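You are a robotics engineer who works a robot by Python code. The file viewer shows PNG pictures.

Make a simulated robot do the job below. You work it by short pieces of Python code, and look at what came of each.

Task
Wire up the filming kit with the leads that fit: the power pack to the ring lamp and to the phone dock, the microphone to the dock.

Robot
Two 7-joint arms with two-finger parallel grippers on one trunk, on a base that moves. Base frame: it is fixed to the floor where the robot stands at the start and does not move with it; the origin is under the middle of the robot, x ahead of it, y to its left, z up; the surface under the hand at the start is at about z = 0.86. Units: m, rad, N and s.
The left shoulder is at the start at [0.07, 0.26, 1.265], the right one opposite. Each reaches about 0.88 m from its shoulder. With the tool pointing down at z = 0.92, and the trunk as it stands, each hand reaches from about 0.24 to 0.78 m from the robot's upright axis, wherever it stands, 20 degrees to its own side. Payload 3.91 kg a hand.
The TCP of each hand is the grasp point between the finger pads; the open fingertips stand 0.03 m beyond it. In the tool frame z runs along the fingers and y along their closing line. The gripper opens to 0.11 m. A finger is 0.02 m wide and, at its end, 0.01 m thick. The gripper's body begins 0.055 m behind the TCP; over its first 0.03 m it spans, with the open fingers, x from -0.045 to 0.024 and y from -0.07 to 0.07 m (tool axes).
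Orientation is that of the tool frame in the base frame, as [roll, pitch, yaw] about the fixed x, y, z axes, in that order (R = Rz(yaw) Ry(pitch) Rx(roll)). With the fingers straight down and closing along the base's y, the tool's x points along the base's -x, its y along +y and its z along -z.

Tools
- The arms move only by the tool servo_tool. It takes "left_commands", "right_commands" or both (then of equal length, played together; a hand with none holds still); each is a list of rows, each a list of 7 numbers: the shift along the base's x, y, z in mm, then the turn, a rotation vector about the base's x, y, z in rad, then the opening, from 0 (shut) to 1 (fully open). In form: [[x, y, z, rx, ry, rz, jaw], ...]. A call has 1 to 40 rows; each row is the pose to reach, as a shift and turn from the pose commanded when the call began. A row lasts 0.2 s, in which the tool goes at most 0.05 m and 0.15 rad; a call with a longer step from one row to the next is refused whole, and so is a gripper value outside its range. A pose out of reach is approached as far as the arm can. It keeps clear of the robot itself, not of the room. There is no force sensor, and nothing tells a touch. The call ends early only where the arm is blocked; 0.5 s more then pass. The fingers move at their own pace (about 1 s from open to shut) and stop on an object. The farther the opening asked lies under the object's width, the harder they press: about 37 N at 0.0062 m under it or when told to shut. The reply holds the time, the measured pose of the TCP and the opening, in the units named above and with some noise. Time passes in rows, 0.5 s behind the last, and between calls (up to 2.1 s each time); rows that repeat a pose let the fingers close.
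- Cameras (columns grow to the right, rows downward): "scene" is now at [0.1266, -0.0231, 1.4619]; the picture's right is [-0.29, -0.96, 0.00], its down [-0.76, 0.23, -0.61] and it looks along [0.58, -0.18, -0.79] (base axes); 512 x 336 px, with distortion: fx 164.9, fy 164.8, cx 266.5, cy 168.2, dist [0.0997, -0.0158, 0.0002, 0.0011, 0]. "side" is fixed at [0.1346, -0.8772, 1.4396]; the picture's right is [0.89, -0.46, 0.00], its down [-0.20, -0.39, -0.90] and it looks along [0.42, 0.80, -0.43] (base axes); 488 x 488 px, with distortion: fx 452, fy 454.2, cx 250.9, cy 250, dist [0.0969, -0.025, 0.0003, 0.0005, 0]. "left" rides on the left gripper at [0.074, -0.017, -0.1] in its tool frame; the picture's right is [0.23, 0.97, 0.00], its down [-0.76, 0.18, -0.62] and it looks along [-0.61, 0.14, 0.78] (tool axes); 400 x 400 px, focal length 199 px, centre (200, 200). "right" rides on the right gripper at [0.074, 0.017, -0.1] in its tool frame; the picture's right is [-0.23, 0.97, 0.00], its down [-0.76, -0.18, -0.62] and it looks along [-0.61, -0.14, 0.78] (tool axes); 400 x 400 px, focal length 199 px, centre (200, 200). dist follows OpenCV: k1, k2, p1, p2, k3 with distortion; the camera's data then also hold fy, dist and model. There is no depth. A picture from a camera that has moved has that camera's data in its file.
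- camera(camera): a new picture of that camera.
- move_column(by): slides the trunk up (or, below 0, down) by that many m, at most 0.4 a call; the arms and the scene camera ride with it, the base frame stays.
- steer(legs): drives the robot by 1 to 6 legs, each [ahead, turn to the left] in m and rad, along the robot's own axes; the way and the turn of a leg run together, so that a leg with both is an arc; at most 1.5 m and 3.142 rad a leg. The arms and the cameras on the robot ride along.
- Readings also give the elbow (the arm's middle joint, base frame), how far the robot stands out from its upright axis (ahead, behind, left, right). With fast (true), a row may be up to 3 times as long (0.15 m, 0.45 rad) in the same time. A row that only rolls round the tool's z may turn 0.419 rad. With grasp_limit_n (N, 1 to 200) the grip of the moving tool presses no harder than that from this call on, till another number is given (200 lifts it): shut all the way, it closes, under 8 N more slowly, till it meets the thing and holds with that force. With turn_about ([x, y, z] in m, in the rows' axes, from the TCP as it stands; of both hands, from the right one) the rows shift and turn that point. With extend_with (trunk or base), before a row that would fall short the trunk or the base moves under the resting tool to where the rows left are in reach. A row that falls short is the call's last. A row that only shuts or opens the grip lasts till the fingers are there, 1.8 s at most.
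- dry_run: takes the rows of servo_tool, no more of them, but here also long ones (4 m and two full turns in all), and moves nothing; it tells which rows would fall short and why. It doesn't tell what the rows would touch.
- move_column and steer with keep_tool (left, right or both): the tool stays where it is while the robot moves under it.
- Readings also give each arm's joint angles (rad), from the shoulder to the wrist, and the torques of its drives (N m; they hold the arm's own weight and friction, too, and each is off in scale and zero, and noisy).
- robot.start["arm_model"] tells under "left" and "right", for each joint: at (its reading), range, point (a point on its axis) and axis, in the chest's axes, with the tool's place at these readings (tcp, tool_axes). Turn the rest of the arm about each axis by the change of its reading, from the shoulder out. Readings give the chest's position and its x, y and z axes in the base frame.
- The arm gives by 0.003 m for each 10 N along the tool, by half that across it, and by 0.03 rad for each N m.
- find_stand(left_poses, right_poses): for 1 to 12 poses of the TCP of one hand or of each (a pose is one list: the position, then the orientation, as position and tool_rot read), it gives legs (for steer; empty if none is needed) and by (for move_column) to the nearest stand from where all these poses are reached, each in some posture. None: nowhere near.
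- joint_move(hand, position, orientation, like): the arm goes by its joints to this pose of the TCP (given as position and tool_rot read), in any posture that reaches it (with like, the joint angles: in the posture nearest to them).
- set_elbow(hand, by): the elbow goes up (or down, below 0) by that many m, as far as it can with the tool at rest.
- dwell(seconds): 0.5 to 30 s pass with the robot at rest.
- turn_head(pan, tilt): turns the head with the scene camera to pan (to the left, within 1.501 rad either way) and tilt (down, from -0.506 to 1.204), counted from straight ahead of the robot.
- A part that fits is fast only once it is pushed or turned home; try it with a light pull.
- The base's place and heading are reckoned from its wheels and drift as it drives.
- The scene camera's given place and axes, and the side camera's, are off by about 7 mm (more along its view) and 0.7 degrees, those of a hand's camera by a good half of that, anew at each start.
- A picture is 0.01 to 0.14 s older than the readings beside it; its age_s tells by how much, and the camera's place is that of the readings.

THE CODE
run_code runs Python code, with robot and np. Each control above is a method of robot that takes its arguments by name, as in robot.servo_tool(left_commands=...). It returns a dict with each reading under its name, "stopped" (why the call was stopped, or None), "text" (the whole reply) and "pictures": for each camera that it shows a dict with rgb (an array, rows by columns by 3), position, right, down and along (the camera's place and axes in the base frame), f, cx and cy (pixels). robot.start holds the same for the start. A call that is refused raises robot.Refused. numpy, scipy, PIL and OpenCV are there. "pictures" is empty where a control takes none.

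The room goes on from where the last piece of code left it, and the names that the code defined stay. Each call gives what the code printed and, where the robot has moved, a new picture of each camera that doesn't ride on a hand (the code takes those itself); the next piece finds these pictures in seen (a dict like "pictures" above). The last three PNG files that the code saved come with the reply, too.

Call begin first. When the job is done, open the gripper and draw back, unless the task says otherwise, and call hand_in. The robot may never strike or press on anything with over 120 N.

Request:
begin()

```text
The code runs in /workdir/runs/start0.
time_s: 0.0
left_position: [0.3696, 0.1169, 1.1898]
left_tool_rot: [3.14, 0.0, -3.142]
left_finger_gap: 0.1099
left_joint angles: [2.166, 0.353, -1.559, 2.265, -1.356, 0.565, -2.733]
left_joint torques: [16.07, 0.06, 6.16, -2.87, -0.08, -0.07, -0.01]
left_elbow: [0.3706, 0.3602, 1.4685]
right_position: [0.4328, -0.3029, 1.2009]
right_tool_rot: [-3.141, 0.0, -3.141]
right_finger_gap: 0.1102
right_joint angles: [-0.478, 2.56, 0.642, 2.136, -0.963, 0.625, 2.897]
right_joint torques: [15.49, 7.32, 4.2, -4.95, -0.31, 0.1, 0.25]
right_elbow: [0.2416, -0.4523, 1.5428]
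trunk travel left (down, up): [-0.775, 0.165]
robot x, y, heading: [0.0011, 0.0031, -0.005]
stands out: [0.482, 0.284, 0.426, 0.533]
chest position: [-0.0003, 0.001, 1.2644]
chest axes: [[1.0, 0.0, -0.0001], [0.0, 1.0, 0.0001], [0.0001, -0.0001, 1.0]]
head pan, tilt: [-0.293, 0.913]
at 0 s; pictures: scene, side
```

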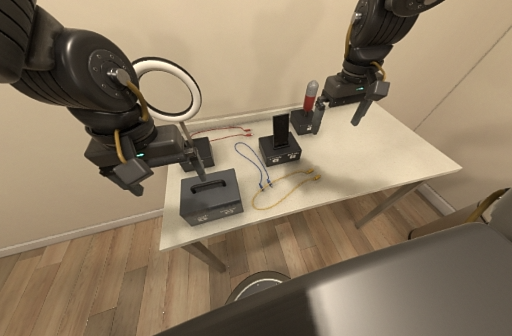

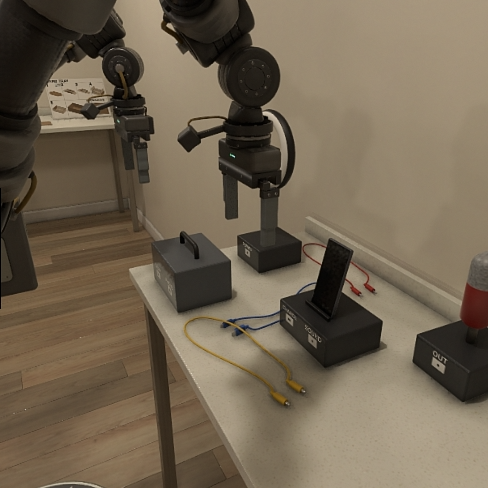

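```python
import cv2, json
from PIL import Image
print(robot.start.keys())
print(robot.start['arm_model'])
def save(pic,name,scale=2,crop=None):
    im=pic['rgb'] if isinstance(pic,dict) else pic
    if crop is not None:
        x0,y0,x1,y1=crop; im=im[y0:y1,x0:x1]
    im=cv2.resize(np.ascontiguousarray(im),None,fx=scale,fy=scale,interpolation=cv2.INTER_CUBIC)
    Image.fromarray(im).save(name)
L=robot.camera(camera='left'); R=robot.camera(camera='right')
print(L['text'])
print({k:v for k,v in L['pictures']['left'].items() if k!='rgb'})
print({k:v for k,v in robot.start['pictures']['scene'].items() if k!='rgb'})
save(L['pictures']['left'],'l.png');save(R['pictures']['right'],'r.png')
save(robot.start['pictures']['scene'],'s.png',4,(140,40,400,260))
```

```text
dict_keys(['stopped', 'text', 'time_s', 'left_position', 'left_tool_rot', 'left_finger_gap', 'left_joint angles', 'left_joint torques', 'left_elbow', 'right_position', 'right_tool_rot', 'right_finger_gap', 'right_joint angles', 'right_joint torques', 'right_elbow', 'trunk travel left (down, up)', 'robot x, y, heading', 'stands out', 'chest position', 'chest axes', 'head pan, tilt', 'pictures', 'arm_model'])
{'left': {'at': [2.16683, 0.35273, -1.55823, 2.26491, -1.35595, 0.56479, -2.73284], 'range': [[-1.15192, 2.96706], [-0.40143, 2.56563], [-2.56563, 2.56563], [0.03491, 2.51327], [-1.46608, 1.46608], [-2.00713, 2.00713], [-3.00197, 3.00197]], 'point': [[0.0698, 0.1879, 0.0001], [0.0698, 0.2602, 0.0001], [0.158, 0.2995, 0.0599], [0.3723, 0.3619, 0.2058], [0.3308, 0.1328, 0.1806], [0.3689, 0.1164, 0.1152], [0.369, 0.1164, 0.0602]], 'axis': [[0.0, -1.0, 0.0001], [-0.5615, 0.0001, 0.8275], [-0.7765, -0.3455, -0.5269], [0.565, -0.0118, -0.825], [-0.7753, 0.3346, -0.5358], [0.3963, 0.9181, -0.0001], [-0.0005, 0.0004, 1.0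]], 'slides': [False, False, False, False, False, False, False], 'tcp': [0.369, 0.1163, -0.0748], 'tool_axes': [[-1.0, -0.0012, -0.0005], [-0.0012, 1.0, -0.0004], [0.0005, -0.0004, -1.0]]}, 'right': {'at': [-0.47874, 2.56005, 0.64158, 2.13558, -0.96412, 0.625, 2.89725], 'range': [[-1.15192, 2.96706], [-0.40143, 2.56563], [-2.56563, 2.56563], [0.03491, 2.51327], [-1.46608, 1.46608], [-2.00713, 2.00713], [-3.00197, 3.00197]], 'point': [[0.0698, -0.1877, 0.0001], [0.0698, -0.2601, 0.0001], [0.1135, -0.3224, 0.0843], [0.2422, -0.4524, 0.2784], [0.3879, -0.2922, 0.1893], [0.4319, -0.3032, 0.1264], [0.4319, -0.3032, 0.0714]], 'axis': [[0.0, -1.0, 0.0001], [-0.8876, 0.0, 0.4606], [0.3849, -0.5493, 0.7417], [-0.3285, 0.6695, 0.6662], [0.7867, -0.1964, 0.5853], [0.2421, 0.9702, 0.0001], [0.0002, 0.0001, -1.0]], 'slides': [False, False, False, False, False, False, False], 'tcp': [0.4319, -0.3032, -0.0636], 'tool_axes': [[-1.0, 0.0003, -0.0002], [0.0003, 1.0, 0.0001], [0.0002, 0.0001, -1.0]]}}
taken
{'position': array([0.2947, 0.0988, 1.2895]), 'right': array([-0.2293,  0.9734, -0.0017]), 'down': array([0.7599, 0.18  , 0.6245]), 'along': array([ 0.6082,  0.1418, -0.7809]), 'f': 198.9, 'cx': 200.0, 'cy': 200.0, 'age_s': 0.022}
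{'position': array([ 0.1266, -0.0231,  1.4619]), 'right': array([-0.2889, -0.9574,  0.    ]), 'down': array([-0.758 ,  0.2287, -0.6109]), 'along': array([ 0.5848, -0.1764, -0.7917]), 'f': 164.9, 'cx': 266.5, 'cy': 168.2, 'fy': 164.8, 'dist': array([ 0.0997, -0.0158,  0.0002,  0.0011,  0.    ]), 'model': 'radial', 'age_s': 0.051}
at 0 s; pictures: l.png, r.png, s.png
```

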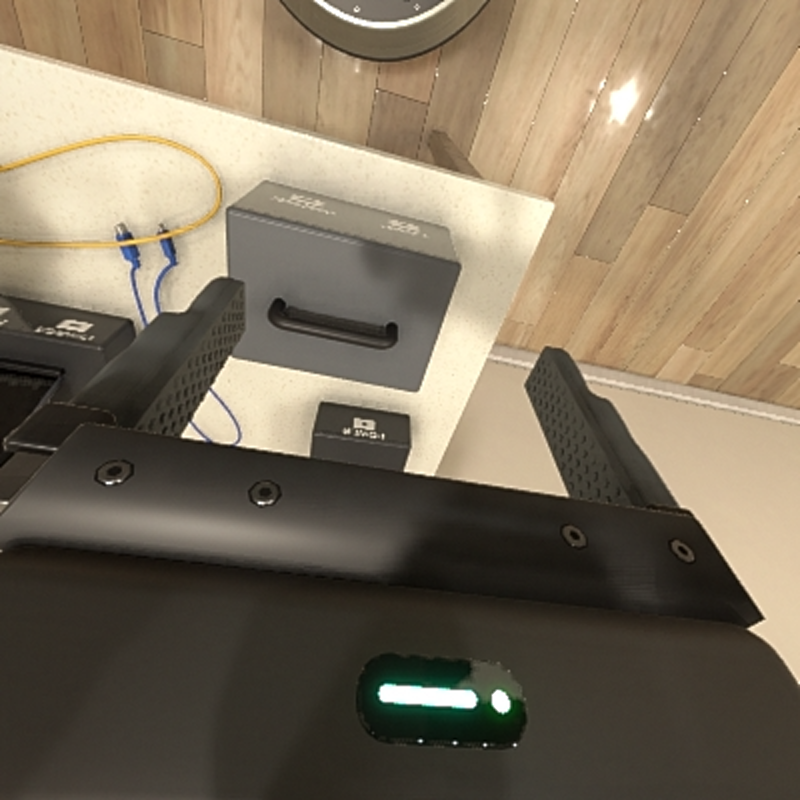

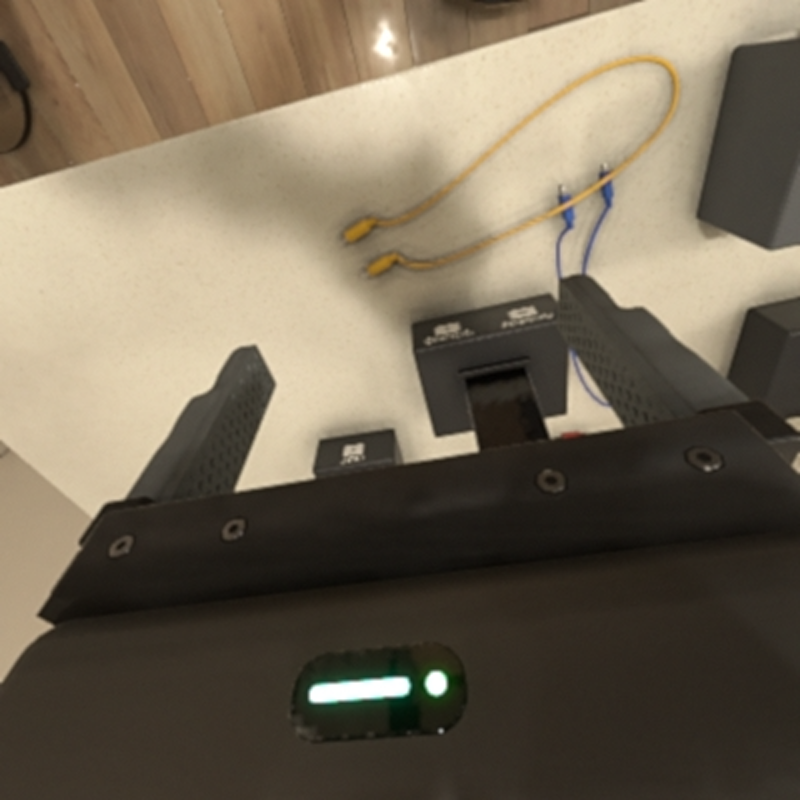

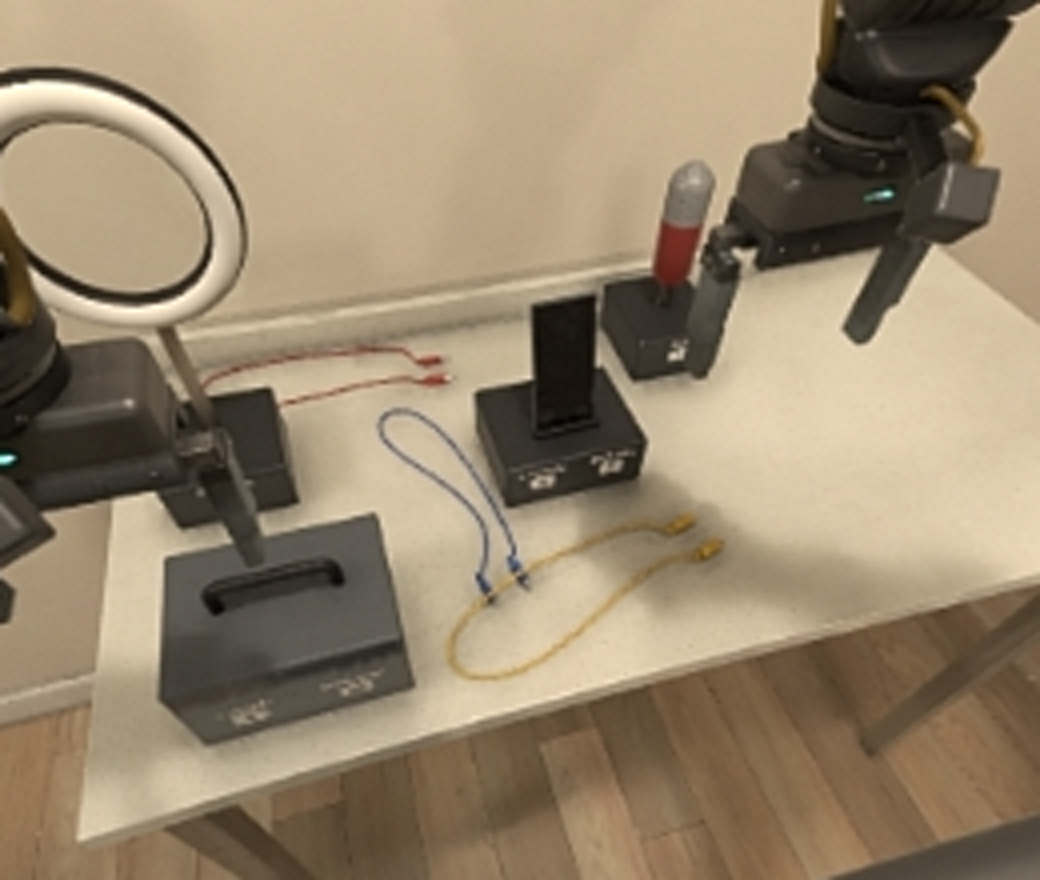

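```python
sd=robot.start['pictures']['side']
save(sd,'a.png',8,(30,60,140,140))
save(sd,'b.png',3,(140,200,488,430))
print({k:v for k,v in sd.items() if k!='rgb'})
```

```text
{'position': array([ 0.1346, -0.8772,  1.4396]), 'right': array([ 0.887 , -0.4618,  0.    ]), 'down': array([-0.2007, -0.3855, -0.9006]), 'along': array([ 0.4159,  0.7989, -0.4346]), 'f': 452.0, 'cx': 250.9, 'cy': 250.0, 'fy': 454.2, 'dist': array([ 0.0969, -0.025 ,  0.0003,  0.0005,  0.    ]), 'model': 'radial', 'age_s': 0.12}
at 0 s; pictures: a.png, b.png
```

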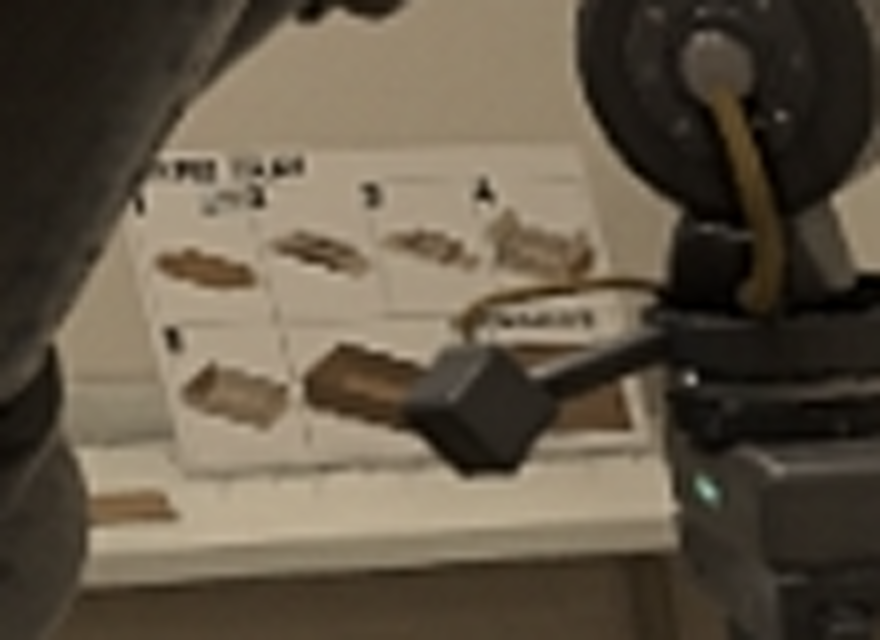

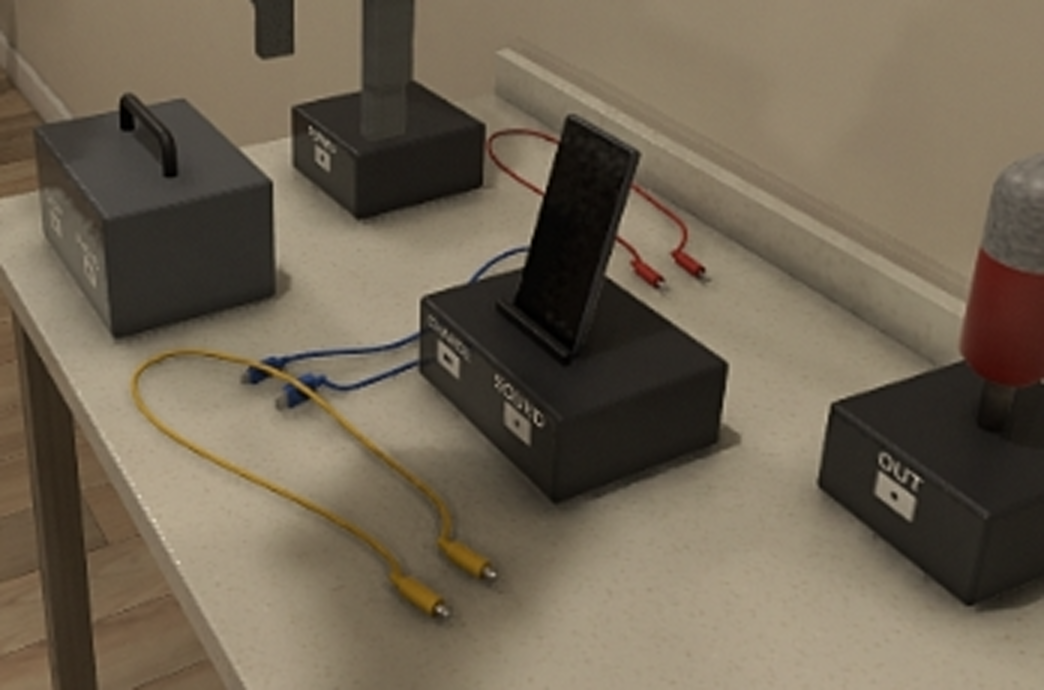

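```python
from scipy.spatial.transform import Rotation as Rot
np.set_printoptions(precision=4,suppress=True,linewidth=160)
def ray(p,u,v):
    fy=p.get('fy',p['f'])
    if 'dist' in p:
        K=np.array([[p['f'],0,p['cx']],[0,fy,p['cy']],[0,0,1.]])
        xy=cv2.undistortPointsIter(np.array([[[u,v]]],float),K,np.array(p['dist'],float),None,None,(3,50,1e-9))[0,0]
    else: xy=[(u-p['cx'])/p['f'],(v-p['cy'])/fy]
    d=xy[0]*np.array(p['right'])+xy[1]*np.array(p['down'])+np.array(p['along'])
    return np.array(p['position']),d/np.linalg.norm(d)
def onz(p,u,v,z=0.86):
    o,d=ray(p,u,v); return o+d*(z-o[2])/d[2]
def proj(p,X):
    X=np.atleast_2d(X)-np.array(p['position'])
    x=X@p['right']/(X@p['along']); y=X@p['down']/(X@p['along'])
    if 'dist' in p:
        k1,k2,p1,p2,k3=p['dist']; r2=x*x+y*y; s=1+k1*r2+k2*r2*r2
        x,y=x*s+2*p1*x*y+p2*(r2+2*x*x), y*s+p1*(r2+2*y*y)+2*p2*x*y
    return np.stack([x*p['f']+p['cx'],y*p.get('fy',p['f'])+p['cy']],-1)
def tri(obs):
    A=np.zeros((3,3));b=np.zeros(3)
    for p,u,v in obs:
        o,d=ray(p,u,v);M=np.eye(3)-np.outer(d,d);A+=M;b+=M@o
    X=np.linalg.solve(A,b)
    return X,[ (proj(p,X)[0]-[u,v]).round(1) for p,u,v in obs]
sc=robot.start['pictures']['scene']; l0=L['pictures']['left']; r0=R['pictures']['right']
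S=lambda x,y:(sc,140+(x+.5)/4-.5,40+(y+.5)/4-.5)
D=lambda x,y:(sd,140+(x+.5)/3-.5,200+(y+.5)/3-.5)
H=lambda p,x,y,s=2:(p,(x+.5)/s-.5,(y+.5)/s-.5)
print('table corner',tri([S(80,840),H(l0,555,203),(sd,129,270)]))
print('yellow A',tri([S(708,550),D(420,597),H(r0,360,230)]))
print('yellow B',tri([S(680,524),D(465,560),H(r0,383,265)]))
print('blue 1',tri([S(483,583),D(265,370),H(r0,607,190),H(l0,168,250)]))
print('blue 2',tri([S(515,568),D(300,390),H(r0,567,212),H(l0,130,250)]))
print('red 1',tri([S(430,360),D(690,265)]))
print('red 2',tri([S(433,380),D(648,273)]))
print('pack top near right',tri([S(398,640),D(107,221),H(l0,228,208),H(r0,735,45)]))
print('pack top near left',tri([S(162,700),D(36,128),H(l0,461,263)]))
print('pack top far right',tri([S(377,516),D(272,181)]))
print('pack bottom near right',tri([S(412,686),D(113,336),H(l0,265,181)]))
print('charge',tri([S(542,482),D(449,358),H(r0,522,313),H(l0,73,326)]))
print('sound',tri([S(611,467),D(517,423),H(r0,447,329)]))
print('mic',tri([S(678,353),D(895,495),H(r0,353,450)]))
print('lamp',tri([D(322,158),H(l0,364,424)]))
for n,pt in dict(nl=(80,840),nr=(1040,585),fr=(935,250),fl=(120,400)).items(): print(n,onz(*S(*pt)))
```

```text
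table corner (array([0.355 , 0.2767, 0.8382]), [array([0.2, 2.2]), array([-0.4,  0.8]), array([ 1.5, -1.2])])
yellow A (array([ 0.4656, -0.3564,  0.853 ]), [array([-0.3, -0.2]), array([ 1.3, -0.4]), array([-0.5, -1.7])])
yellow B (array([ 0.5068, -0.3424,  0.8532]), [array([-0.4, -0.1]), array([ 1.6, -0.9]), array([-0.7, -1.9])])
blue 1 (array([ 0.4848, -0.1069,  0.8597]), [array([0.6, 1. ]), array([ 2.7, -3.3]), array([-1.3, -0.9]), array([ 1.7, -0.6])])
blue 2 (array([ 0.4944, -0.1451,  0.8613]), [array([0.6, 0.5]), array([ 2.5, -2.8]), array([-1. , -1.9]), array([ 1.9, -0.1])])
red 1 (array([ 0.8632, -0.1325,  0.8555]), [array([0.1, 0.6]), array([ 0.8, -1.1])])
red 2 (array([ 0.8227, -0.1273,  0.8552]), [array([0.1, 0.5]), array([ 0.6, -0.9])])
pack top near right (array([ 0.399 , -0.0231,  0.9414]), [array([4.6, 0.9]), array([3.7, 6.6]), array([-2.6, -3.9]), array([29.2, -0.9])])
pack top near left (array([0.3994, 0.1744, 0.9547]), [array([-0.1,  1.4]), array([ 1.2, -0.9]), array([-0.5,  0.1])])
pack top far right (array([ 0.5306, -0.0149,  0.9579]), [array([0.1, 0.5]), array([ 0.6, -0.6])])
pack bottom near right (array([ 0.397 , -0.0115,  0.8557]), [array([0.6, 1. ]), array([ 1.7, -1.3]), array([ 0.6, -0.2])])
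charge (array([ 0.5805, -0.2021,  0.8943]), [array([ 0.3, -0.4]), array([ 1., -2.]), array([-1.1, -1.5]), array([ 1.9, -0.7])])
sound (array([ 0.5824, -0.2844,  0.89  ]), [array([-0.3, -0.3]), array([ 1.4, -0.9]), array([-0.5, -2. ])])
mic (array([ 0.7437, -0.446 ,  0.8922]), [array([ 0.1, -0.4]), array([ 1.4, -1.1]), array([ 0.2, -1.9])])
lamp (array([0.6515, 0.1326, 0.8889]), [array([ 1.1, -1.3]), array([ 0.3, -1.7])])
nl [0.3539 0.2676 0.86  ]
nr [ 0.329 -0.647  0.86 ]
fr [ 0.8773 -0.9446  0.86  ]
fl [0.8926 0.2657 0.86  ]
at 0 s; pictures: none, as the robot has not moved
```

```python
import time
print(L.keys())
for i in range(4):
    r=robot.dwell(seconds=0.5); print(r['left_position'],r['left_tool_rot'],r['right_position'],r['right_tool_rot'],r['robot x, y, heading'])
    p=robot.camera(camera='left')['pictures']['left']; print('   ',p['position'],p['right'],p['along'])
print(r['text'])
```

```text
dict_keys(['stopped', 'text', 'taken', 'pictures'])
[0.3696, 0.1169, 1.1898] [3.14, 0.0, -3.142] [0.4328, -0.3029, 1.2008] [-3.141, 0.0, -3.141] [0.0011, 0.0031, -0.005]
    [0.2947 0.0988 1.2895] [-0.2294  0.9733 -0.0018] [ 0.6082  0.1419 -0.7809]
[0.3696, 0.1169, 1.1898] [3.14, 0.0, -3.142] [0.4328, -0.3029, 1.2009] [-3.141, 0.0, -3.141] [0.0011, 0.0031, -0.005]
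    [0.2947 0.0988 1.2895] [-0.2293  0.9734 -0.0017] [ 0.6082  0.1418 -0.7809]
[0.3696, 0.1169, 1.1898] [3.14, 0.0, -3.142] [0.4328, -0.3029, 1.2009] [-3.141, 0.0, -3.141] [0.0011, 0.0031, -0.005]
    [0.2947 0.0988 1.2895] [-0.2293  0.9734 -0.0017] [ 0.6082  0.1419 -0.7809]
[0.3696, 0.1169, 1.1898] [3.14, 0.0, -3.142] [0.4328, -0.3029, 1.2009] [-3.141, 0.0, -3.141] [0.0011, 0.0031, -0.005]
    [0.2947 0.0988 1.2895] [-0.2293  0.9734 -0.0017] [ 0.6083  0.1418 -0.7809]
time_s: 2.0
left_position: [0.3696, 0.1169, 1.1898]
left_tool_rot: [3.14, 0.0, -3.142]
left_finger_gap: 0.1099
left_joint angles: [2.166, 0.353, -1.559, 2.265, -1.356, 0.565, -2.733]
left_joint torques: [16.16, 0.14, 6.13, -3.09, -0.13, -0.08, -0.04]
left_elbow: [0.3706, 0.3602, 1.4685]
right_position: [0.4328, -0.3029, 1.2009]
right_tool_rot: [-3.141, 0.0, -3.141]
right_finger_gap: 0.1102
right_joint angles: [-0.478, 2.56, 0.642, 2.136, -0.963, 0.625, 2.897]
right_joint torques: [15.53, 7.33, 4.34, -5.06, -0.32, 0.13, 0.25]
right_elbow: [0.2416, -0.4523, 1.5428]
trunk travel left (down, up): [-0.775, 0.165]
robot x, y, heading: [0.0011, 0.0031, -0.005]
stands out: [0.482, 0.284, 0.426, 0.533]
chest position: [-0.0003, 0.001, 1.2644]
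chest axes: [[1.0, 0.0, -0.0002], [0.0, 1.0, 0.0001], [0.0002, -0.0001, 1.0]]
head pan, tilt: [-0.293, 0.913]
at 2 s; pictures: scene, side
```

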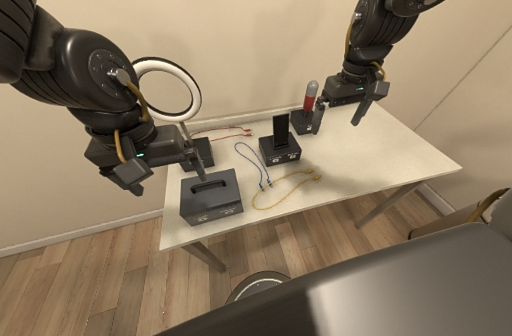

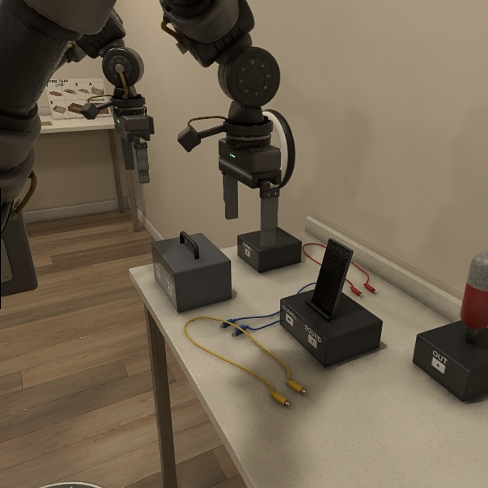

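```python
import pickle
R0=np.diag([-1.,1,-1])
def RT(yaw=0,tilt=0,roll=0):
    # yaw about z, tilt: fingers lean forward, roll: about forward axis (deg)
    return Rot.from_euler('z',yaw,degrees=True).as_matrix()@Rot.from_euler('x',roll,degrees=True).as_matrix()@Rot.from_euler('y',-tilt,degrees=True).as_matrix()@R0
def rpy(Rm): return Rot.from_matrix(Rm).as_euler('xyz').tolist()
def meas(r,h): return np.array(r[h+'_position']),Rot.from_euler('xyz',r[h+'_tool_rot']).as_matrix()
last=r
cmd={h:[*meas(r,h),1.0] for h in('left','right')}
def resync(h=None):
    for hh in ([h] if h else ['left','right']):
        cmd[hh][0],cmd[hh][1]=meas(last,hh)
def mkrows(h,wps,step=0.03,astep=0.1,n_fix=None):
    p0,Q0,j0=cmd[h]; rows=[];p,Q,j=p0,Q0,j0
    for w in wps:
        p1=np.array(w[0],float) if w[0] is not None else p
        Q1=w[1] if len(w)>1 and w[1] is not None else Q
        j1=w[2] if len(w)>2 and w[2] is not None else j
        rv=Rot.from_matrix(Q1@Q.T).as_rotvec()
        n=n_fix or max(1,int(np.ceil(max(np.linalg.norm(p1-p)/step,np.linalg.norm(rv)/astep)-1e-6)))
        for i in range(1,n+1):
            t=i/n; Qi=Rot.from_rotvec(rv*t).as_matrix()@Q
            rows.append((p+(p1-p)*t,Qi,j1))
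        p,Q,j=p1,Q1,j1
    return rows
def rel(h,rows):
    p0,Q0,_=cmd[h]
    return [[*((p-p0)*1000).tolist(),*Rot.from_matrix(Q@Q0.T).as_rotvec().tolist(),float(j)] for p,Q,j in rows]
def status(h):
    p,Q=meas(last,h)
    e=Rot.from_matrix(Q@cmd[h][1].T).as_rotvec()
    return f"{h} p={p} err_mm={((p-cmd[h][0])*1000).round(1)} rot_err={e.round(3)} gap={last[h+'_finger_gap']} q={last[h+'_joint angles']} elbow={last[h+'_elbow']}"
def path(h,wps,step=0.03,astep=0.1,hold=0,quiet=False,**kw):
    global last
    rows=mkrows(h,wps,step,astep); rows+= [rows[-1]]*hold
    while rows:
        ch,rows=rows[:40],rows[40:]
        last=robot.servo_tool(**{h+'_commands':rel(h,ch)},**kw)
        cmd[h]=list(ch[-1])
        if last['stopped']:
            print('STOPPED',last['stopped']); print(status(h)); resync(h); raise RuntimeError('stopped')
    if not quiet: print(status(h))
    return last
def go(h,p=None,Q=None,j=None,**kw): return path(h,[(p,Q,j)],**kw)
def dry(h,wps):
    rows=mkrows(h,wps,0.05,0.15)
    if len(rows)>40: rows=mkrows(h,wps,0.1,0.3)
    d=robot.dry_run(**{h+'_commands':rel(h,rows)}); print(d['text']); return d
pics={}
def snap(h,name=None,scale=2,show=True,rot=True):
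    p=robot.camera(camera=h)['pictures'][h]
    p['cam']=h
    if h in('left','right'):
        p['tp'],p['tQ']=meas(last,h)
    if name:
        pics[name]=p
        if show: view(name,scale)
    return p
def view(name,scale=2,crop=None,out=None,gain=1.0,gamma=1.0,marks=None):
    # shows a hand picture with tick marks in the picture's own pixel numbers
    p=pics[name]; im=p['rgb']; Hh,W=im.shape[:2]
    x0,y0,x1,y1=crop or (0,0,W,Hh)
    x0=max(0,int(x0));y0=max(0,int(y0));x1=min(W,int(x1));y1=min(Hh,int(y1))
    im=np.ascontiguousarray(im[y0:y1,x0:x1])
    if gain!=1 or gamma!=1: im=np.clip(255*gain*(im/255.)**gamma,0,255).astype(np.uint8)
    im=cv2.resize(im,None,fx=scale,fy=scale,interpolation=cv2.INTER_CUBIC)
    st=50 if scale<3 else (20 if scale<6 else (10 if scale<12 else 5))
    for u in range((x0//st+1)*st,x1,st):
        X=int(round((u-x0+.5)*scale-.5)); cv2.line(im,(X,0),(X,8),(0,255,255),1); cv2.putText(im,str(u),(X-12,20),0,0.4,(0,255,255),1)
    for v in range((y0//st+1)*st,y1,st):
        Y=int(round((v-y0+.5)*scale-.5)); cv2.line(im,(0,Y),(8,Y),(0,255,255),1); cv2.putText(im,str(v),(10,Y+4),0,0.4,(0,255,255),1)
    if marks is not None:
        for u,v in marks:
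            cv2.drawMarker(im,(int(round((u-x0+.5)*scale-.5)),int(round((v-y0+.5)*scale-.5))),(255,0,255),cv2.MARKER_CROSS,9,1)
    Image.fromarray(im).save((out or name)+'.png')
print('ring top',tri([(sc,150,57),(sd,274,110)]))
dry('left',[([0.30,0.09,1.1],RT(0,15)),([0.32,0.09,0.94],RT(0,25))])
```

```text
ring top (array([0.7219, 0.1255, 1.2645]), [array([0.8, 1.9]), array([ 0.5, -1.7])])
left hand would fall short: row 2, 3, 4, 5, 6, 7 (row 2: joint 4 at its end (1 is at the shoulder); short by 0.007 m and 0.017 rad; the last pose is in reach with the trunk moved by 0.05 m; with extend_with the robot looks for a place from which the rows are in reach)
at 2 s; pictures: scene, side
```

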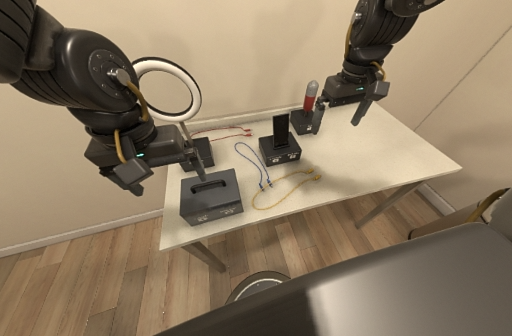

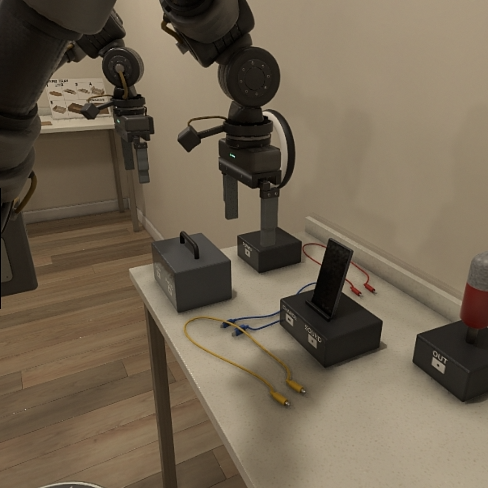

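```python
last=robot.move_column(by=0.10); resync(); print(status('left')); print(status('right'))
dry('left',[([0.33,0.09,1.1],RT(0,5)),([0.32,0.09,0.94],RT(0,25))])
dry('left',[([0.33,0.09,1.1],RT(0,5)),([0.34,0.09,0.92],RT(0,10))])
```

```text
left p=[0.3708 0.1158 1.2896] err_mm=[0. 0. 0.] rot_err=[0. 0. 0.] gap=0.1099 q=[2.166, 0.353, -1.56, 2.265, -1.354, 0.564, -2.733] elbow=[0.3744, 0.362, 1.5704]
right p=[ 0.4324 -0.3038  1.2991] err_mm=[0. 0. 0.] rot_err=[0. 0. 0.] gap=0.1102 q=[-0.48, 2.56, 0.639, 2.136, -0.962, 0.623, 2.897] elbow=[0.2454, -0.4537, 1.6436]
every row is in reach
every row is in reach
at 4 s; pictures: scene, side
```

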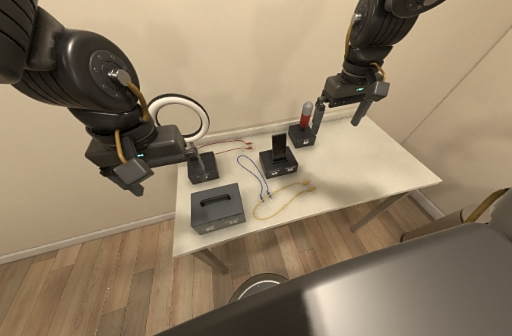

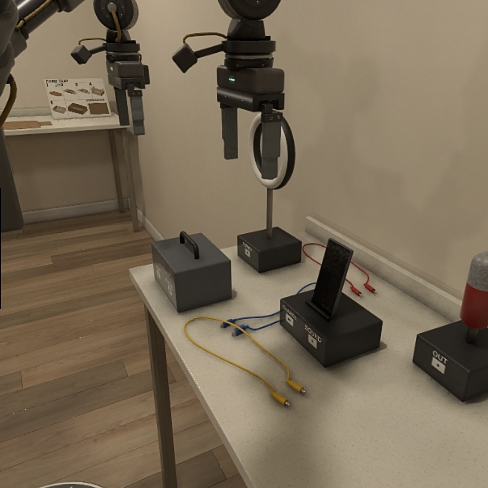

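```python
go('left',[0.33,0.09,1.1],RT(0,5),hold=2); snap('left','p0')
go('left',[0.32,0.09,0.94],RT(0,25),hold=2); snap('left','p1')
```

```text
left p=[0.327  0.0906 1.0991] err_mm=[-3.   0.6 -0.9] rot_err=[-0.005  0.002  0.003] gap=0.1099 q=[1.843, 0.07, -1.913, 2.449, -1.211, -0.131, -2.384] elbow=[0.437, 0.2581, 1.4633]
left p=[0.3187 0.0911 0.9411] err_mm=[-1.3  1.1  1.1] rot_err=[-0.003 -0.001  0.003] gap=0.1099 q=[1.457, -0.37, -2.473, 2.281, -1.422, -0.82, -1.88] elbow=[0.4101, 0.1084, 1.3058]
at 8 s; pictures: scene, side, p0.png, p1.png
```

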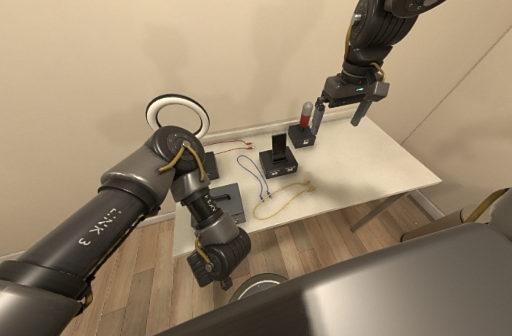

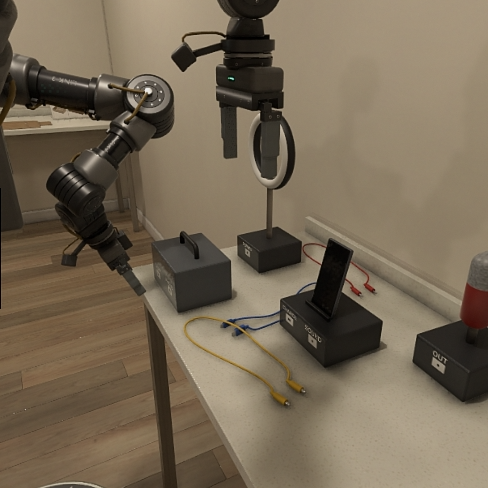

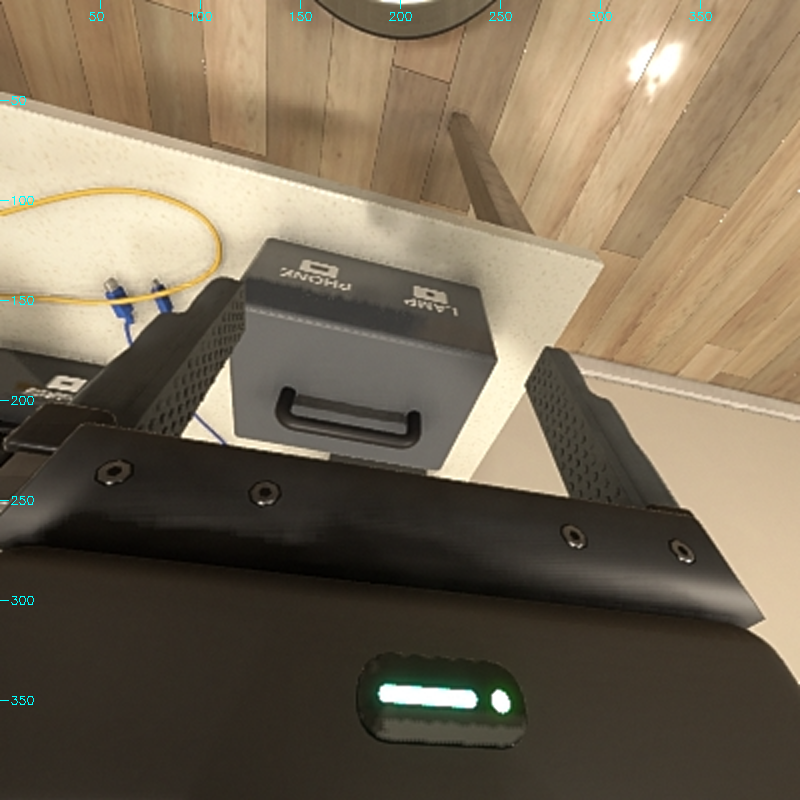

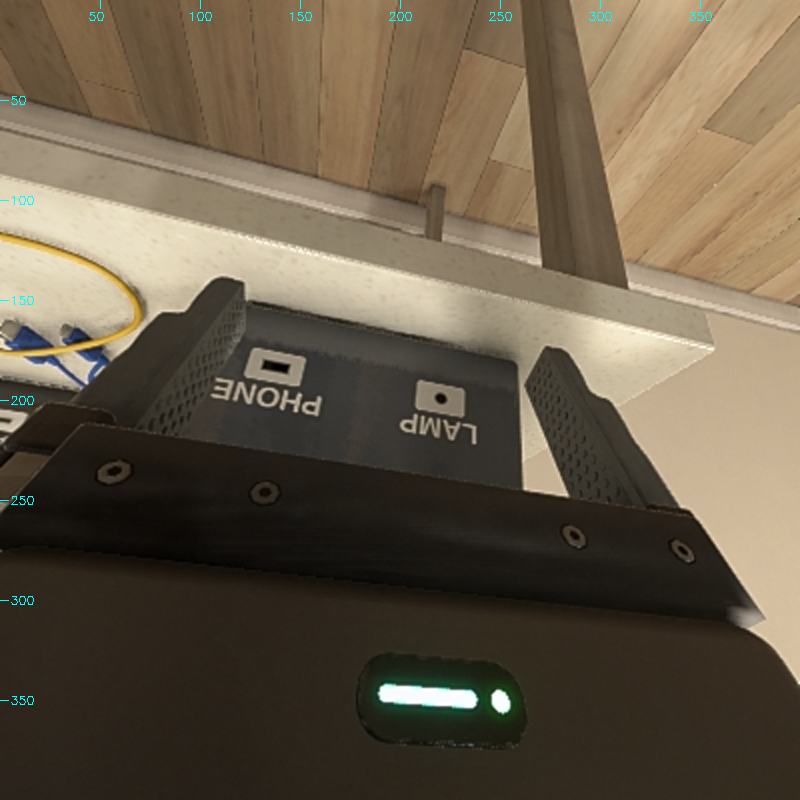

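```python
go('left',[0.355,0.045,0.91],RT(0,15),hold=3); snap('left','p2',show=False)
go('left',[0.355,0.125,0.91],RT(0,15),hold=3); snap('left','p3',show=False)
view('p2',6,(120,110,280,240)); view('p3',6,(110,110,270,240))
```

```text
left p=[0.3553 0.0445 0.91  ] err_mm=[ 0.3 -0.5  0. ] rot_err=[-0.003  0.001  0.005] gap=0.1099 q=[1.414, -0.124, -2.234, 1.993, -1.178, -0.621, -2.574] elbow=[0.4388, 0.1894, 1.2869]
left p=[0.3544 0.1247 0.9094] err_mm=[-0.6 -0.3 -0.6] rot_err=[-0.003  0.001  0.005] gap=0.1099 q=[1.422, 0.077, -2.304, 2.14, -1.117, -0.745, -2.665] elbow=[0.4447, 0.2643, 1.2878]
at 10 s; pictures: scene, side, p2.png, p3.png
```

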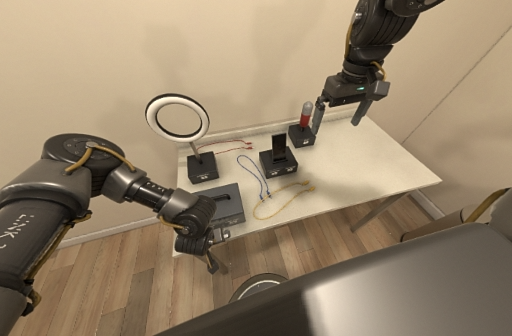

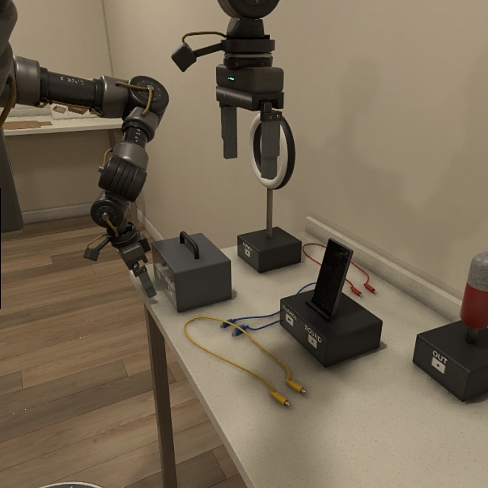

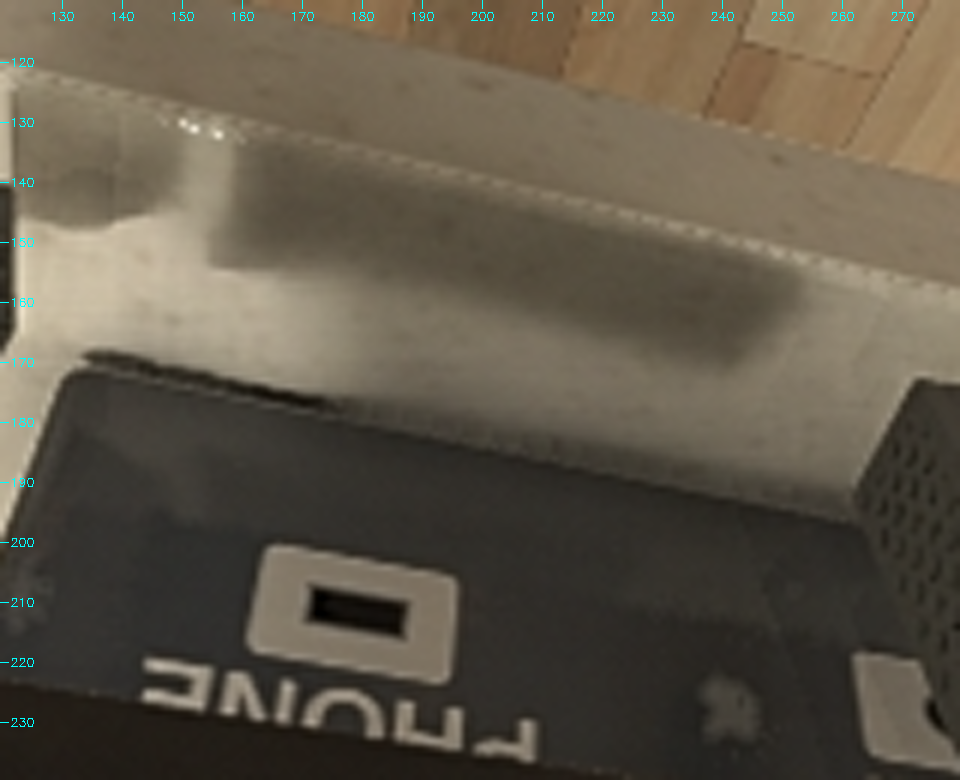

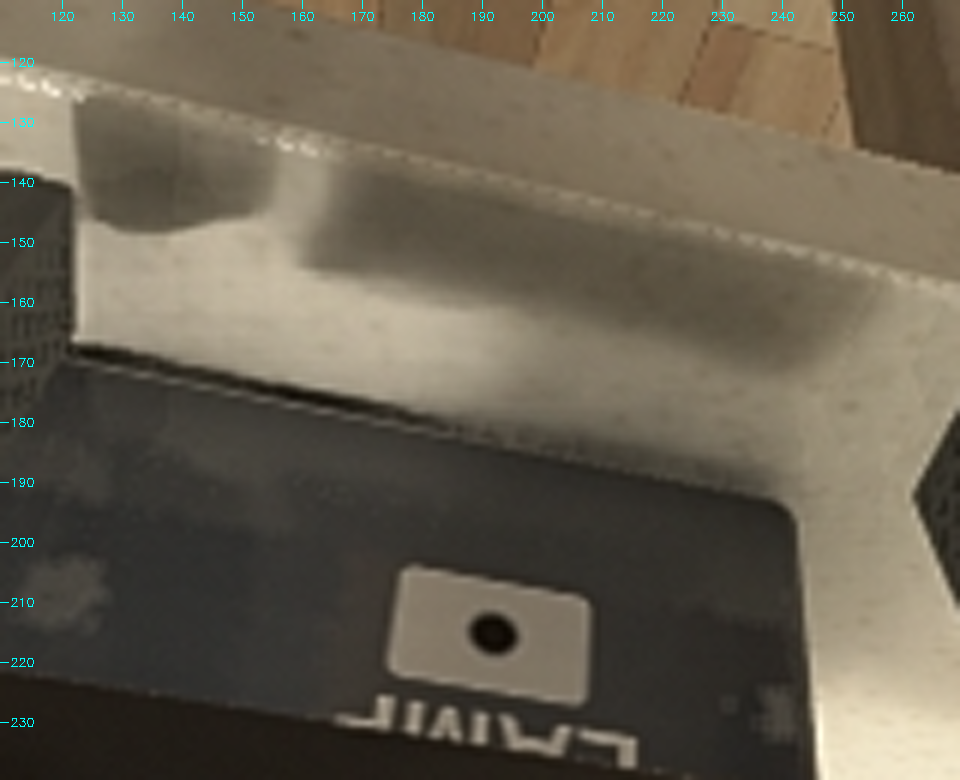

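```python
views=[([0.325,0.085,0.925],RT(0,10)),([0.325,0.12,0.925],RT(-25,10)),([0.32,0.10,0.94],RT(0,10,-20)),([0.32,0.08,0.94],RT(0,10,20)),([0.325,0.05,0.925],RT(25,10)),([0.34,0.085,1.0],RT(0,0))]
for i,(p,Q) in enumerate(views):
    d=dry('left',[(p,Q)])
    if 'every row' not in d['text']: continue
    go('left',p,Q,hold=4); snap('left',f'c{i}',show=False)
def sheet(names,out,crop=(0,0,400,280),cols=3,scale=1):
    ims=[pics[n]['rgb'][crop[1]:crop[3],crop[0]:crop[2]].copy() for n in names]
    ims=[cv2.resize(i,None,fx=scale,fy=scale,interpolation=cv2.INTER_CUBIC) for i in ims]
    for im,n in zip(ims,names): cv2.putText(im,n,(4,14),0,0.5,(255,0,255),1)
    while len(ims)%cols: ims.append(np.zeros_like(ims[0]))
    Image.fromarray(np.vstack([np.hstack(ims[i:i+cols]) for i in range(0,len(ims),cols)])).save(out+'.png')
sheet([n for n in pics if n[0]=='c'],'sh')
```

```text
every row is in reach
left p=[0.3251 0.0845 0.9242] err_mm=[ 0.1 -0.5 -0.8] rot_err=[-0.003 -0.005  0.007] gap=0.1099 q=[1.438, -0.038, -2.239, 2.161, -1.176, -0.618, -2.527] elbow=[0.4396, 0.2232, 1.2947]
left hand would fall short: row 3 (row 3: joint 7 at its end (1 is at the shoulder); short by 0.005 m and 0.07 rad; the last pose is in reach with the trunk moved by -0.05 m; with extend_with the robot looks for a place from which the rows are in reach)
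every row is in reach
left p=[0.319  0.0989 0.9373] err_mm=[-1.  -1.1 -2.7] rot_err=[0.045 0.003 0.004] gap=0.1099 q=[1.377, 0.321, -2.203, 2.286, -0.796, -0.822, -3.007] elbow=[0.4257, 0.3553, 1.2797]
every row is in reach
left p=[0.3177 0.0773 0.9392] err_mm=[-2.3 -2.7 -0.8] rot_err=[ 0.044 -0.003  0.004] gap=0.1099 q=[1.499, -0.372, -2.3, 1.974, -1.351, -0.187, -2.372] elbow=[0.4159, 0.1021, 1.3207]
every row is in reach
left p=[0.3227 0.0479 0.9228] err_mm=[-2.3 -2.1 -2.2] rot_err=[0.037 0.018 0.   ] gap=0.1099 q=[1.457, -0.204, -2.227, 2.009, -1.211, -0.408, -2.059] elbow=[0.4296, 0.1601, 1.3072]
every row is in reach
left p=[0.339  0.0824 1.0005] err_mm=[-1.  -2.6  0.5] rot_err=[ 0.042 -0.002 -0.005] gap=0.1099 q=[1.663, 0.021, -2.119, 2.196, -1.101, -0.211, -2.618] elbow=[0.4486, 0.2429, 1.3825]
at 20 s; pictures: scene, side, sh.png
```

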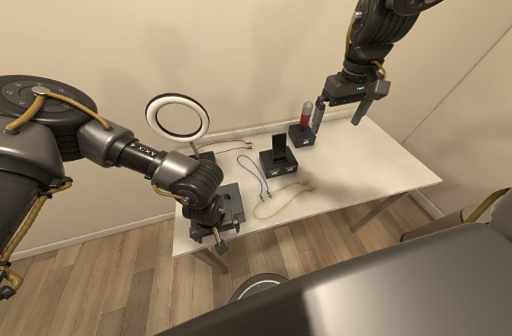

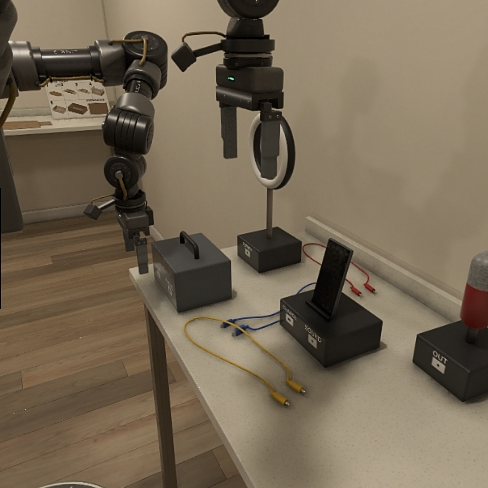

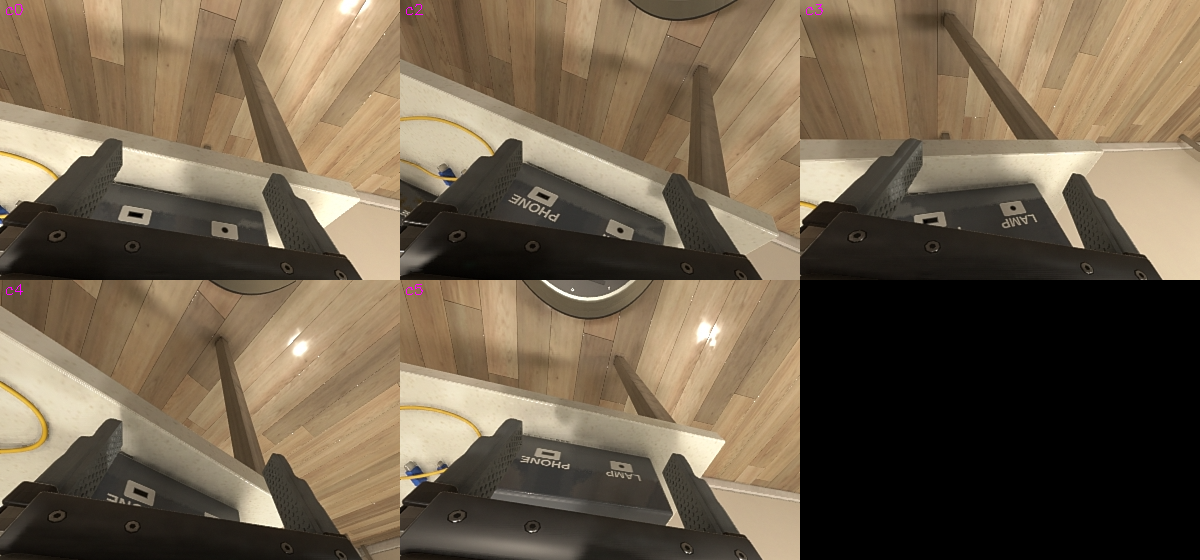

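```python
from scipy import ndimage as ndi
from scipy.optimize import least_squares
def mv(h,p=None,Q=None,j=None,hold=3,fix=1,**kw):
    tp=cmd[h][0].copy() if p is None else np.array(p,float); tQ=cmd[h][1].copy() if Q is None else Q
    resync(h); go(h,tp,tQ,j,hold=hold,quiet=True,**kw)
    for i in range(fix):
        a,b=meas(last,h)
        if np.linalg.norm(a-tp)<0.0004 and np.linalg.norm(Rot.from_matrix(b@tQ.T).as_rotvec())<0.004: break
        resync(h); go(h,tp,tQ,hold=2,quiet=True)
    print(status(h))
def mvp(h,wps,hold=3,**kw):
    resync(h); return path(h,wps,hold=hold,**kw)
def dry(h,wps):
    keep=list(cmd[h]); resync(h)
    rows=mkrows(h,wps,0.05,0.15)
    if len(rows)>40: rows=mkrows(h,wps,0.1,0.3)
    d=robot.dry_run(**{h+'_commands':rel(h,rows)}); cmd[h]=keep; print('dry:',d['text']); return 'every row' in d['text']
def rectify(p,C,w=0.02,hh=0.016,res=0.0001,yaw=0):
    # view of the vertical plane through C that faces -x (turned by yaw): right=-y, down=-z
    ey=np.array([-np.sin(yaw),np.cos(yaw),0])
    a=np.arange(-w,w+1e-9,res); b=np.arange(-hh,hh+1e-9,res)
    A,B=np.meshgrid(a,b); X=np.array(C)+(-A)[...,None]*ey+(-B)[...,None]*np.array([0,0,1.])
    uv=proj(p,X.reshape(-1,3)).reshape(*A.shape,2).astype(np.float32)
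    return cv2.remap(p['rgb'],uv[...,0],uv[...,1],cv2.INTER_CUBIC),X
def hole(p,C,yaw=0):
    im,X=rectify(p,C,0.024,0.02,0.0002,yaw); g=im.astype(float).mean(2)
    c=g[g.shape[0]//2-40:g.shape[0]//2+40,g.shape[1]//2-50:g.shape[1]//2+50]
    hi=np.percentile(c,80); lo=np.percentile(c,2); th=(hi+lo)/2
    lab,n=ndi.label(g>th); 
    if n==0: return None
    k=np.argmax(ndi.sum(np.ones_like(g),lab,range(1,n+1)))+1
    m=lab==k; f=ndi.binary_fill_holes(m); hm=f&~m
    lab2,n2=ndi.label(hm)
    if n2==0: return None
    k2=np.argmax(ndi.sum(np.ones_like(g),lab2,range(1,n2+1)))+1; hm=lab2==k2
    if hm.sum()<60: return None
    hi=np.median(g[ndi.binary_erosion(m,iterations=4)]) if ndi.binary_erosion(m,iterations=4).any() else hi
    reg=ndi.binary_dilation(hm,iterations=5); w=np.clip((hi-g)/(hi-g[hm].min())-0.15,0,0.6)*reg
    Xc=(X*w[...,None]).sum((0,1))/w.sum(); Xp=X[f].mean(0)
    sz=lambda mm:(np.sqrt(12*np.var(np.nonzero(mm)[1]))*0.2,np.sqrt(12*np.var(np.nonzero(mm)[0]))*0.2)
    return dict(uv=proj(p,Xc)[0],uvp=proj(p,Xp)[0],X=Xc,Xp=Xp,hs=np.round(sz(hm),1),ps=np.round(sz(f),1),d=2*np.sqrt(hm.sum()/np.pi)*0.2)
sock={}
sock['phone']=tri([(pics['p1'],137.5,183),(pics['p2'],179.3,211.5),(pics['p0'],159,134)])[0]
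sock['lamp']=tri([(pics['p1'],220.3,199),(pics['p3'],191.8,215.3),(pics['p0'],215,147)])[0]
print(sock)
obs=[]
for n in ['p0','p1','p2','p3','c0','c2','c3','c4','c5']:
    for s in sock:
        hh=hole(pics[n],sock[s])
        if hh: print(n,s,hh['uv'].round(2),hh['X'],hh['Xp'],hh['hs'],hh['ps'],round(hh['d'],1)); obs.append((n,s,hh['uv']))
```

```text
{'phone': array([0.395 , 0.0364, 0.8986]), 'lamp': array([0.3944, 0.1265, 0.8996])}
p0 phone [159.33 133.66] [0.395  0.0354 0.897 ] [0.395  0.0354 0.8975] [13.9  6. ] [28.5 19.3] 10.3
p0 lamp [214.69 146.71] [0.3944 0.125  0.8991] [0.3944 0.1248 0.8996] [5.9 5.8] [27.8 19.1] 6.7
p1 phone [137.46 182.89] [0.395  0.0377 0.8992] [0.395  0.0377 0.8993] [13.2  5.5] [28.4 18.8] 9.6
p1 lamp [220.02 198.79] [0.3944 0.1264 0.8996] [0.3944 0.1261 0.8996] [5.6 5.5] [28.1 18.5] 6.4
p2 phone [179.14 211.48] [0.395  0.0361 0.8979] [0.395  0.0359 0.898 ] [13.3  5.7] [28.2 18.5] 9.8
p3 phone [ 84.9  206.21] [0.395  0.0466 0.9074] [0.395  0.0364 0.8936] [1.7 4.8] [48.8 32.9] 3.2
p3 lamp [191.77 215.16] [0.3944 0.1271 0.8994] [0.3944 0.1268 0.8995] [5.7 5.6] [27.9 18.3] 6.5
c0 phone [135.19 214.33] [0.395  0.0367 0.896 ] [0.395  0.0363 0.8912] [13.4  5.6] [37.9 28.2] 9.7
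c0 lamp [224.43 229.6 ] [0.3944 0.1265 0.8967] [0.3944 0.1265 0.8968] [5.8 5.6] [28.4 18.9] 6.6
c2 phone [142.69 195.66] [0.395  0.0362 0.8991] [0.395  0.0362 0.8992] [13.3  5.4] [28.6 19.1] 9.6
c2 lamp [219.82 229.91] [0.3944 0.1249 0.9   ] [0.3944 0.1243 0.8998] [5.7 5.5] [27.7 18.3] 6.5
c3 lamp [212.6  207.64] [0.3944 0.1276 0.8984] [0.3944 0.1295 0.8935] [5.6 5.5] [32.6 28.7] 6.4
c4 phone [140.47 212.5 ] [0.395  0.0365 0.899 ] [0.395  0.036  0.8991] [13.2  5.6] [27.9 18.5] 9.7
c4 lamp [225.52 252.65] [0.3944 0.14   0.9066] [0.3944 0.1261 0.899 ] [3.2 2. ] [48.2 39.2] 2.9
c5 phone [147.71 173.34] [0.395  0.0361 0.8976] [0.395  0.0359 0.8979] [13.9  5.9] [28.3 19.1] 10.2
c5 lamp [221.04 185.91] [0.3944 0.1251 0.8991] [0.3944 0.1249 0.8994] [5.8 5.6] [28. 19.] 6.6
at 20 s; pictures: none, as the robot has not moved
```

```python
obs=[o for o in obs if (o[0],o[1]) not in [('p3','phone'),('c4','lamp')]]
def camR(p): 
    M=np.array([p['right'],p['down'],p['along']]).T; U,_,V=np.linalg.svd(M); return U@V
for n in ['p0','p1','p2','c0','c3','c5']:
    p=pics[n]; print(n,p['age_s'],p['tQ'].T@(p['position']-p['tp']),(p['tQ'].T@camR(p))[:,2],(p['tQ'].T@camR(p))[:,0])
def corr(p,x):
    q=dict(p); M=camR(p); q['position']=p['position']+M@x[:3]; M2=M@Rot.from_rotvec(x[3:6]).as_matrix()
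    q['right'],q['down'],q['along']=M2.T
    if len(x)>6: q['f']=p['f']*(1+x[6])
    return q
def res(x):
    P={'phone':x[6:9],'lamp':x[9:12]}
    return np.concatenate([proj(corr(pics[n],x[:6]),P[s])[0]-uv for n,s,uv in obs]+[x[:3]/0.004*0.5,x[3:6]/0.007*0.5])
f=least_squares(res,np.r_[np.zeros(6),sock['phone'],sock['lamp']],x_scale=0.001); print(f.x)
for o,r_ in zip(obs,f.fun[:-6].reshape(-1,2)): print(o[0],o[1],r_.round(2))
```

```text
p0 0.024 [ 0.0744 -0.0175 -0.0997] [-0.6086  0.1398  0.781 ] [0.2275 0.9738 0.0029]
p1 0.034 [ 0.0747 -0.0167 -0.101 ] [-0.6073  0.1421  0.7816] [0.2289 0.9735 0.0009]
p2 0.028 [ 0.0756 -0.0166 -0.1005] [-0.6071  0.1407  0.782 ] [0.2265 0.974  0.0006]
c0 0.051 [ 0.0774 -0.0165 -0.101 ] [-0.6066  0.1397  0.7827] [0.2247 0.9744 0.0002]
c3 0.034 [ 0.0736 -0.0162 -0.1   ] [-0.6078  0.14    0.7817] [0.2261 0.9741 0.0014]
c5 0.051 [ 0.0745 -0.0181 -0.0997] [-0.6059  0.141   0.783 ] [0.227  0.9739 0.0002]
[ 0.0027  0.0019 -0.006  -0.0089  0.0046  0.0042  0.3959  0.0395  0.9011  0.3955  0.1307  0.9024]
p0 phone [-0.16  0.44]
p0 lamp [0.22 0.22]
p1 phone [-0.51 -0.66]
p1 lamp [-0.63 -0.2 ]
p2 phone [0.15 0.04]
p3 lamp [-0.07 -0.24]
c0 phone [-0.06  1.19]
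c0 lamp [-0.38  1.18]
c2 phone [-0.04 -0.32]
c2 lamp [ 0.21 -0.1 ]
c3 lamp [-0.12 -0.75]
c4 phone [ 0.37 -0.57]
c5 phone [0.36 0.07]
c5 lamp [ 0.76 -0.14]
at 20 s; pictures: none, as the robot has not moved
```

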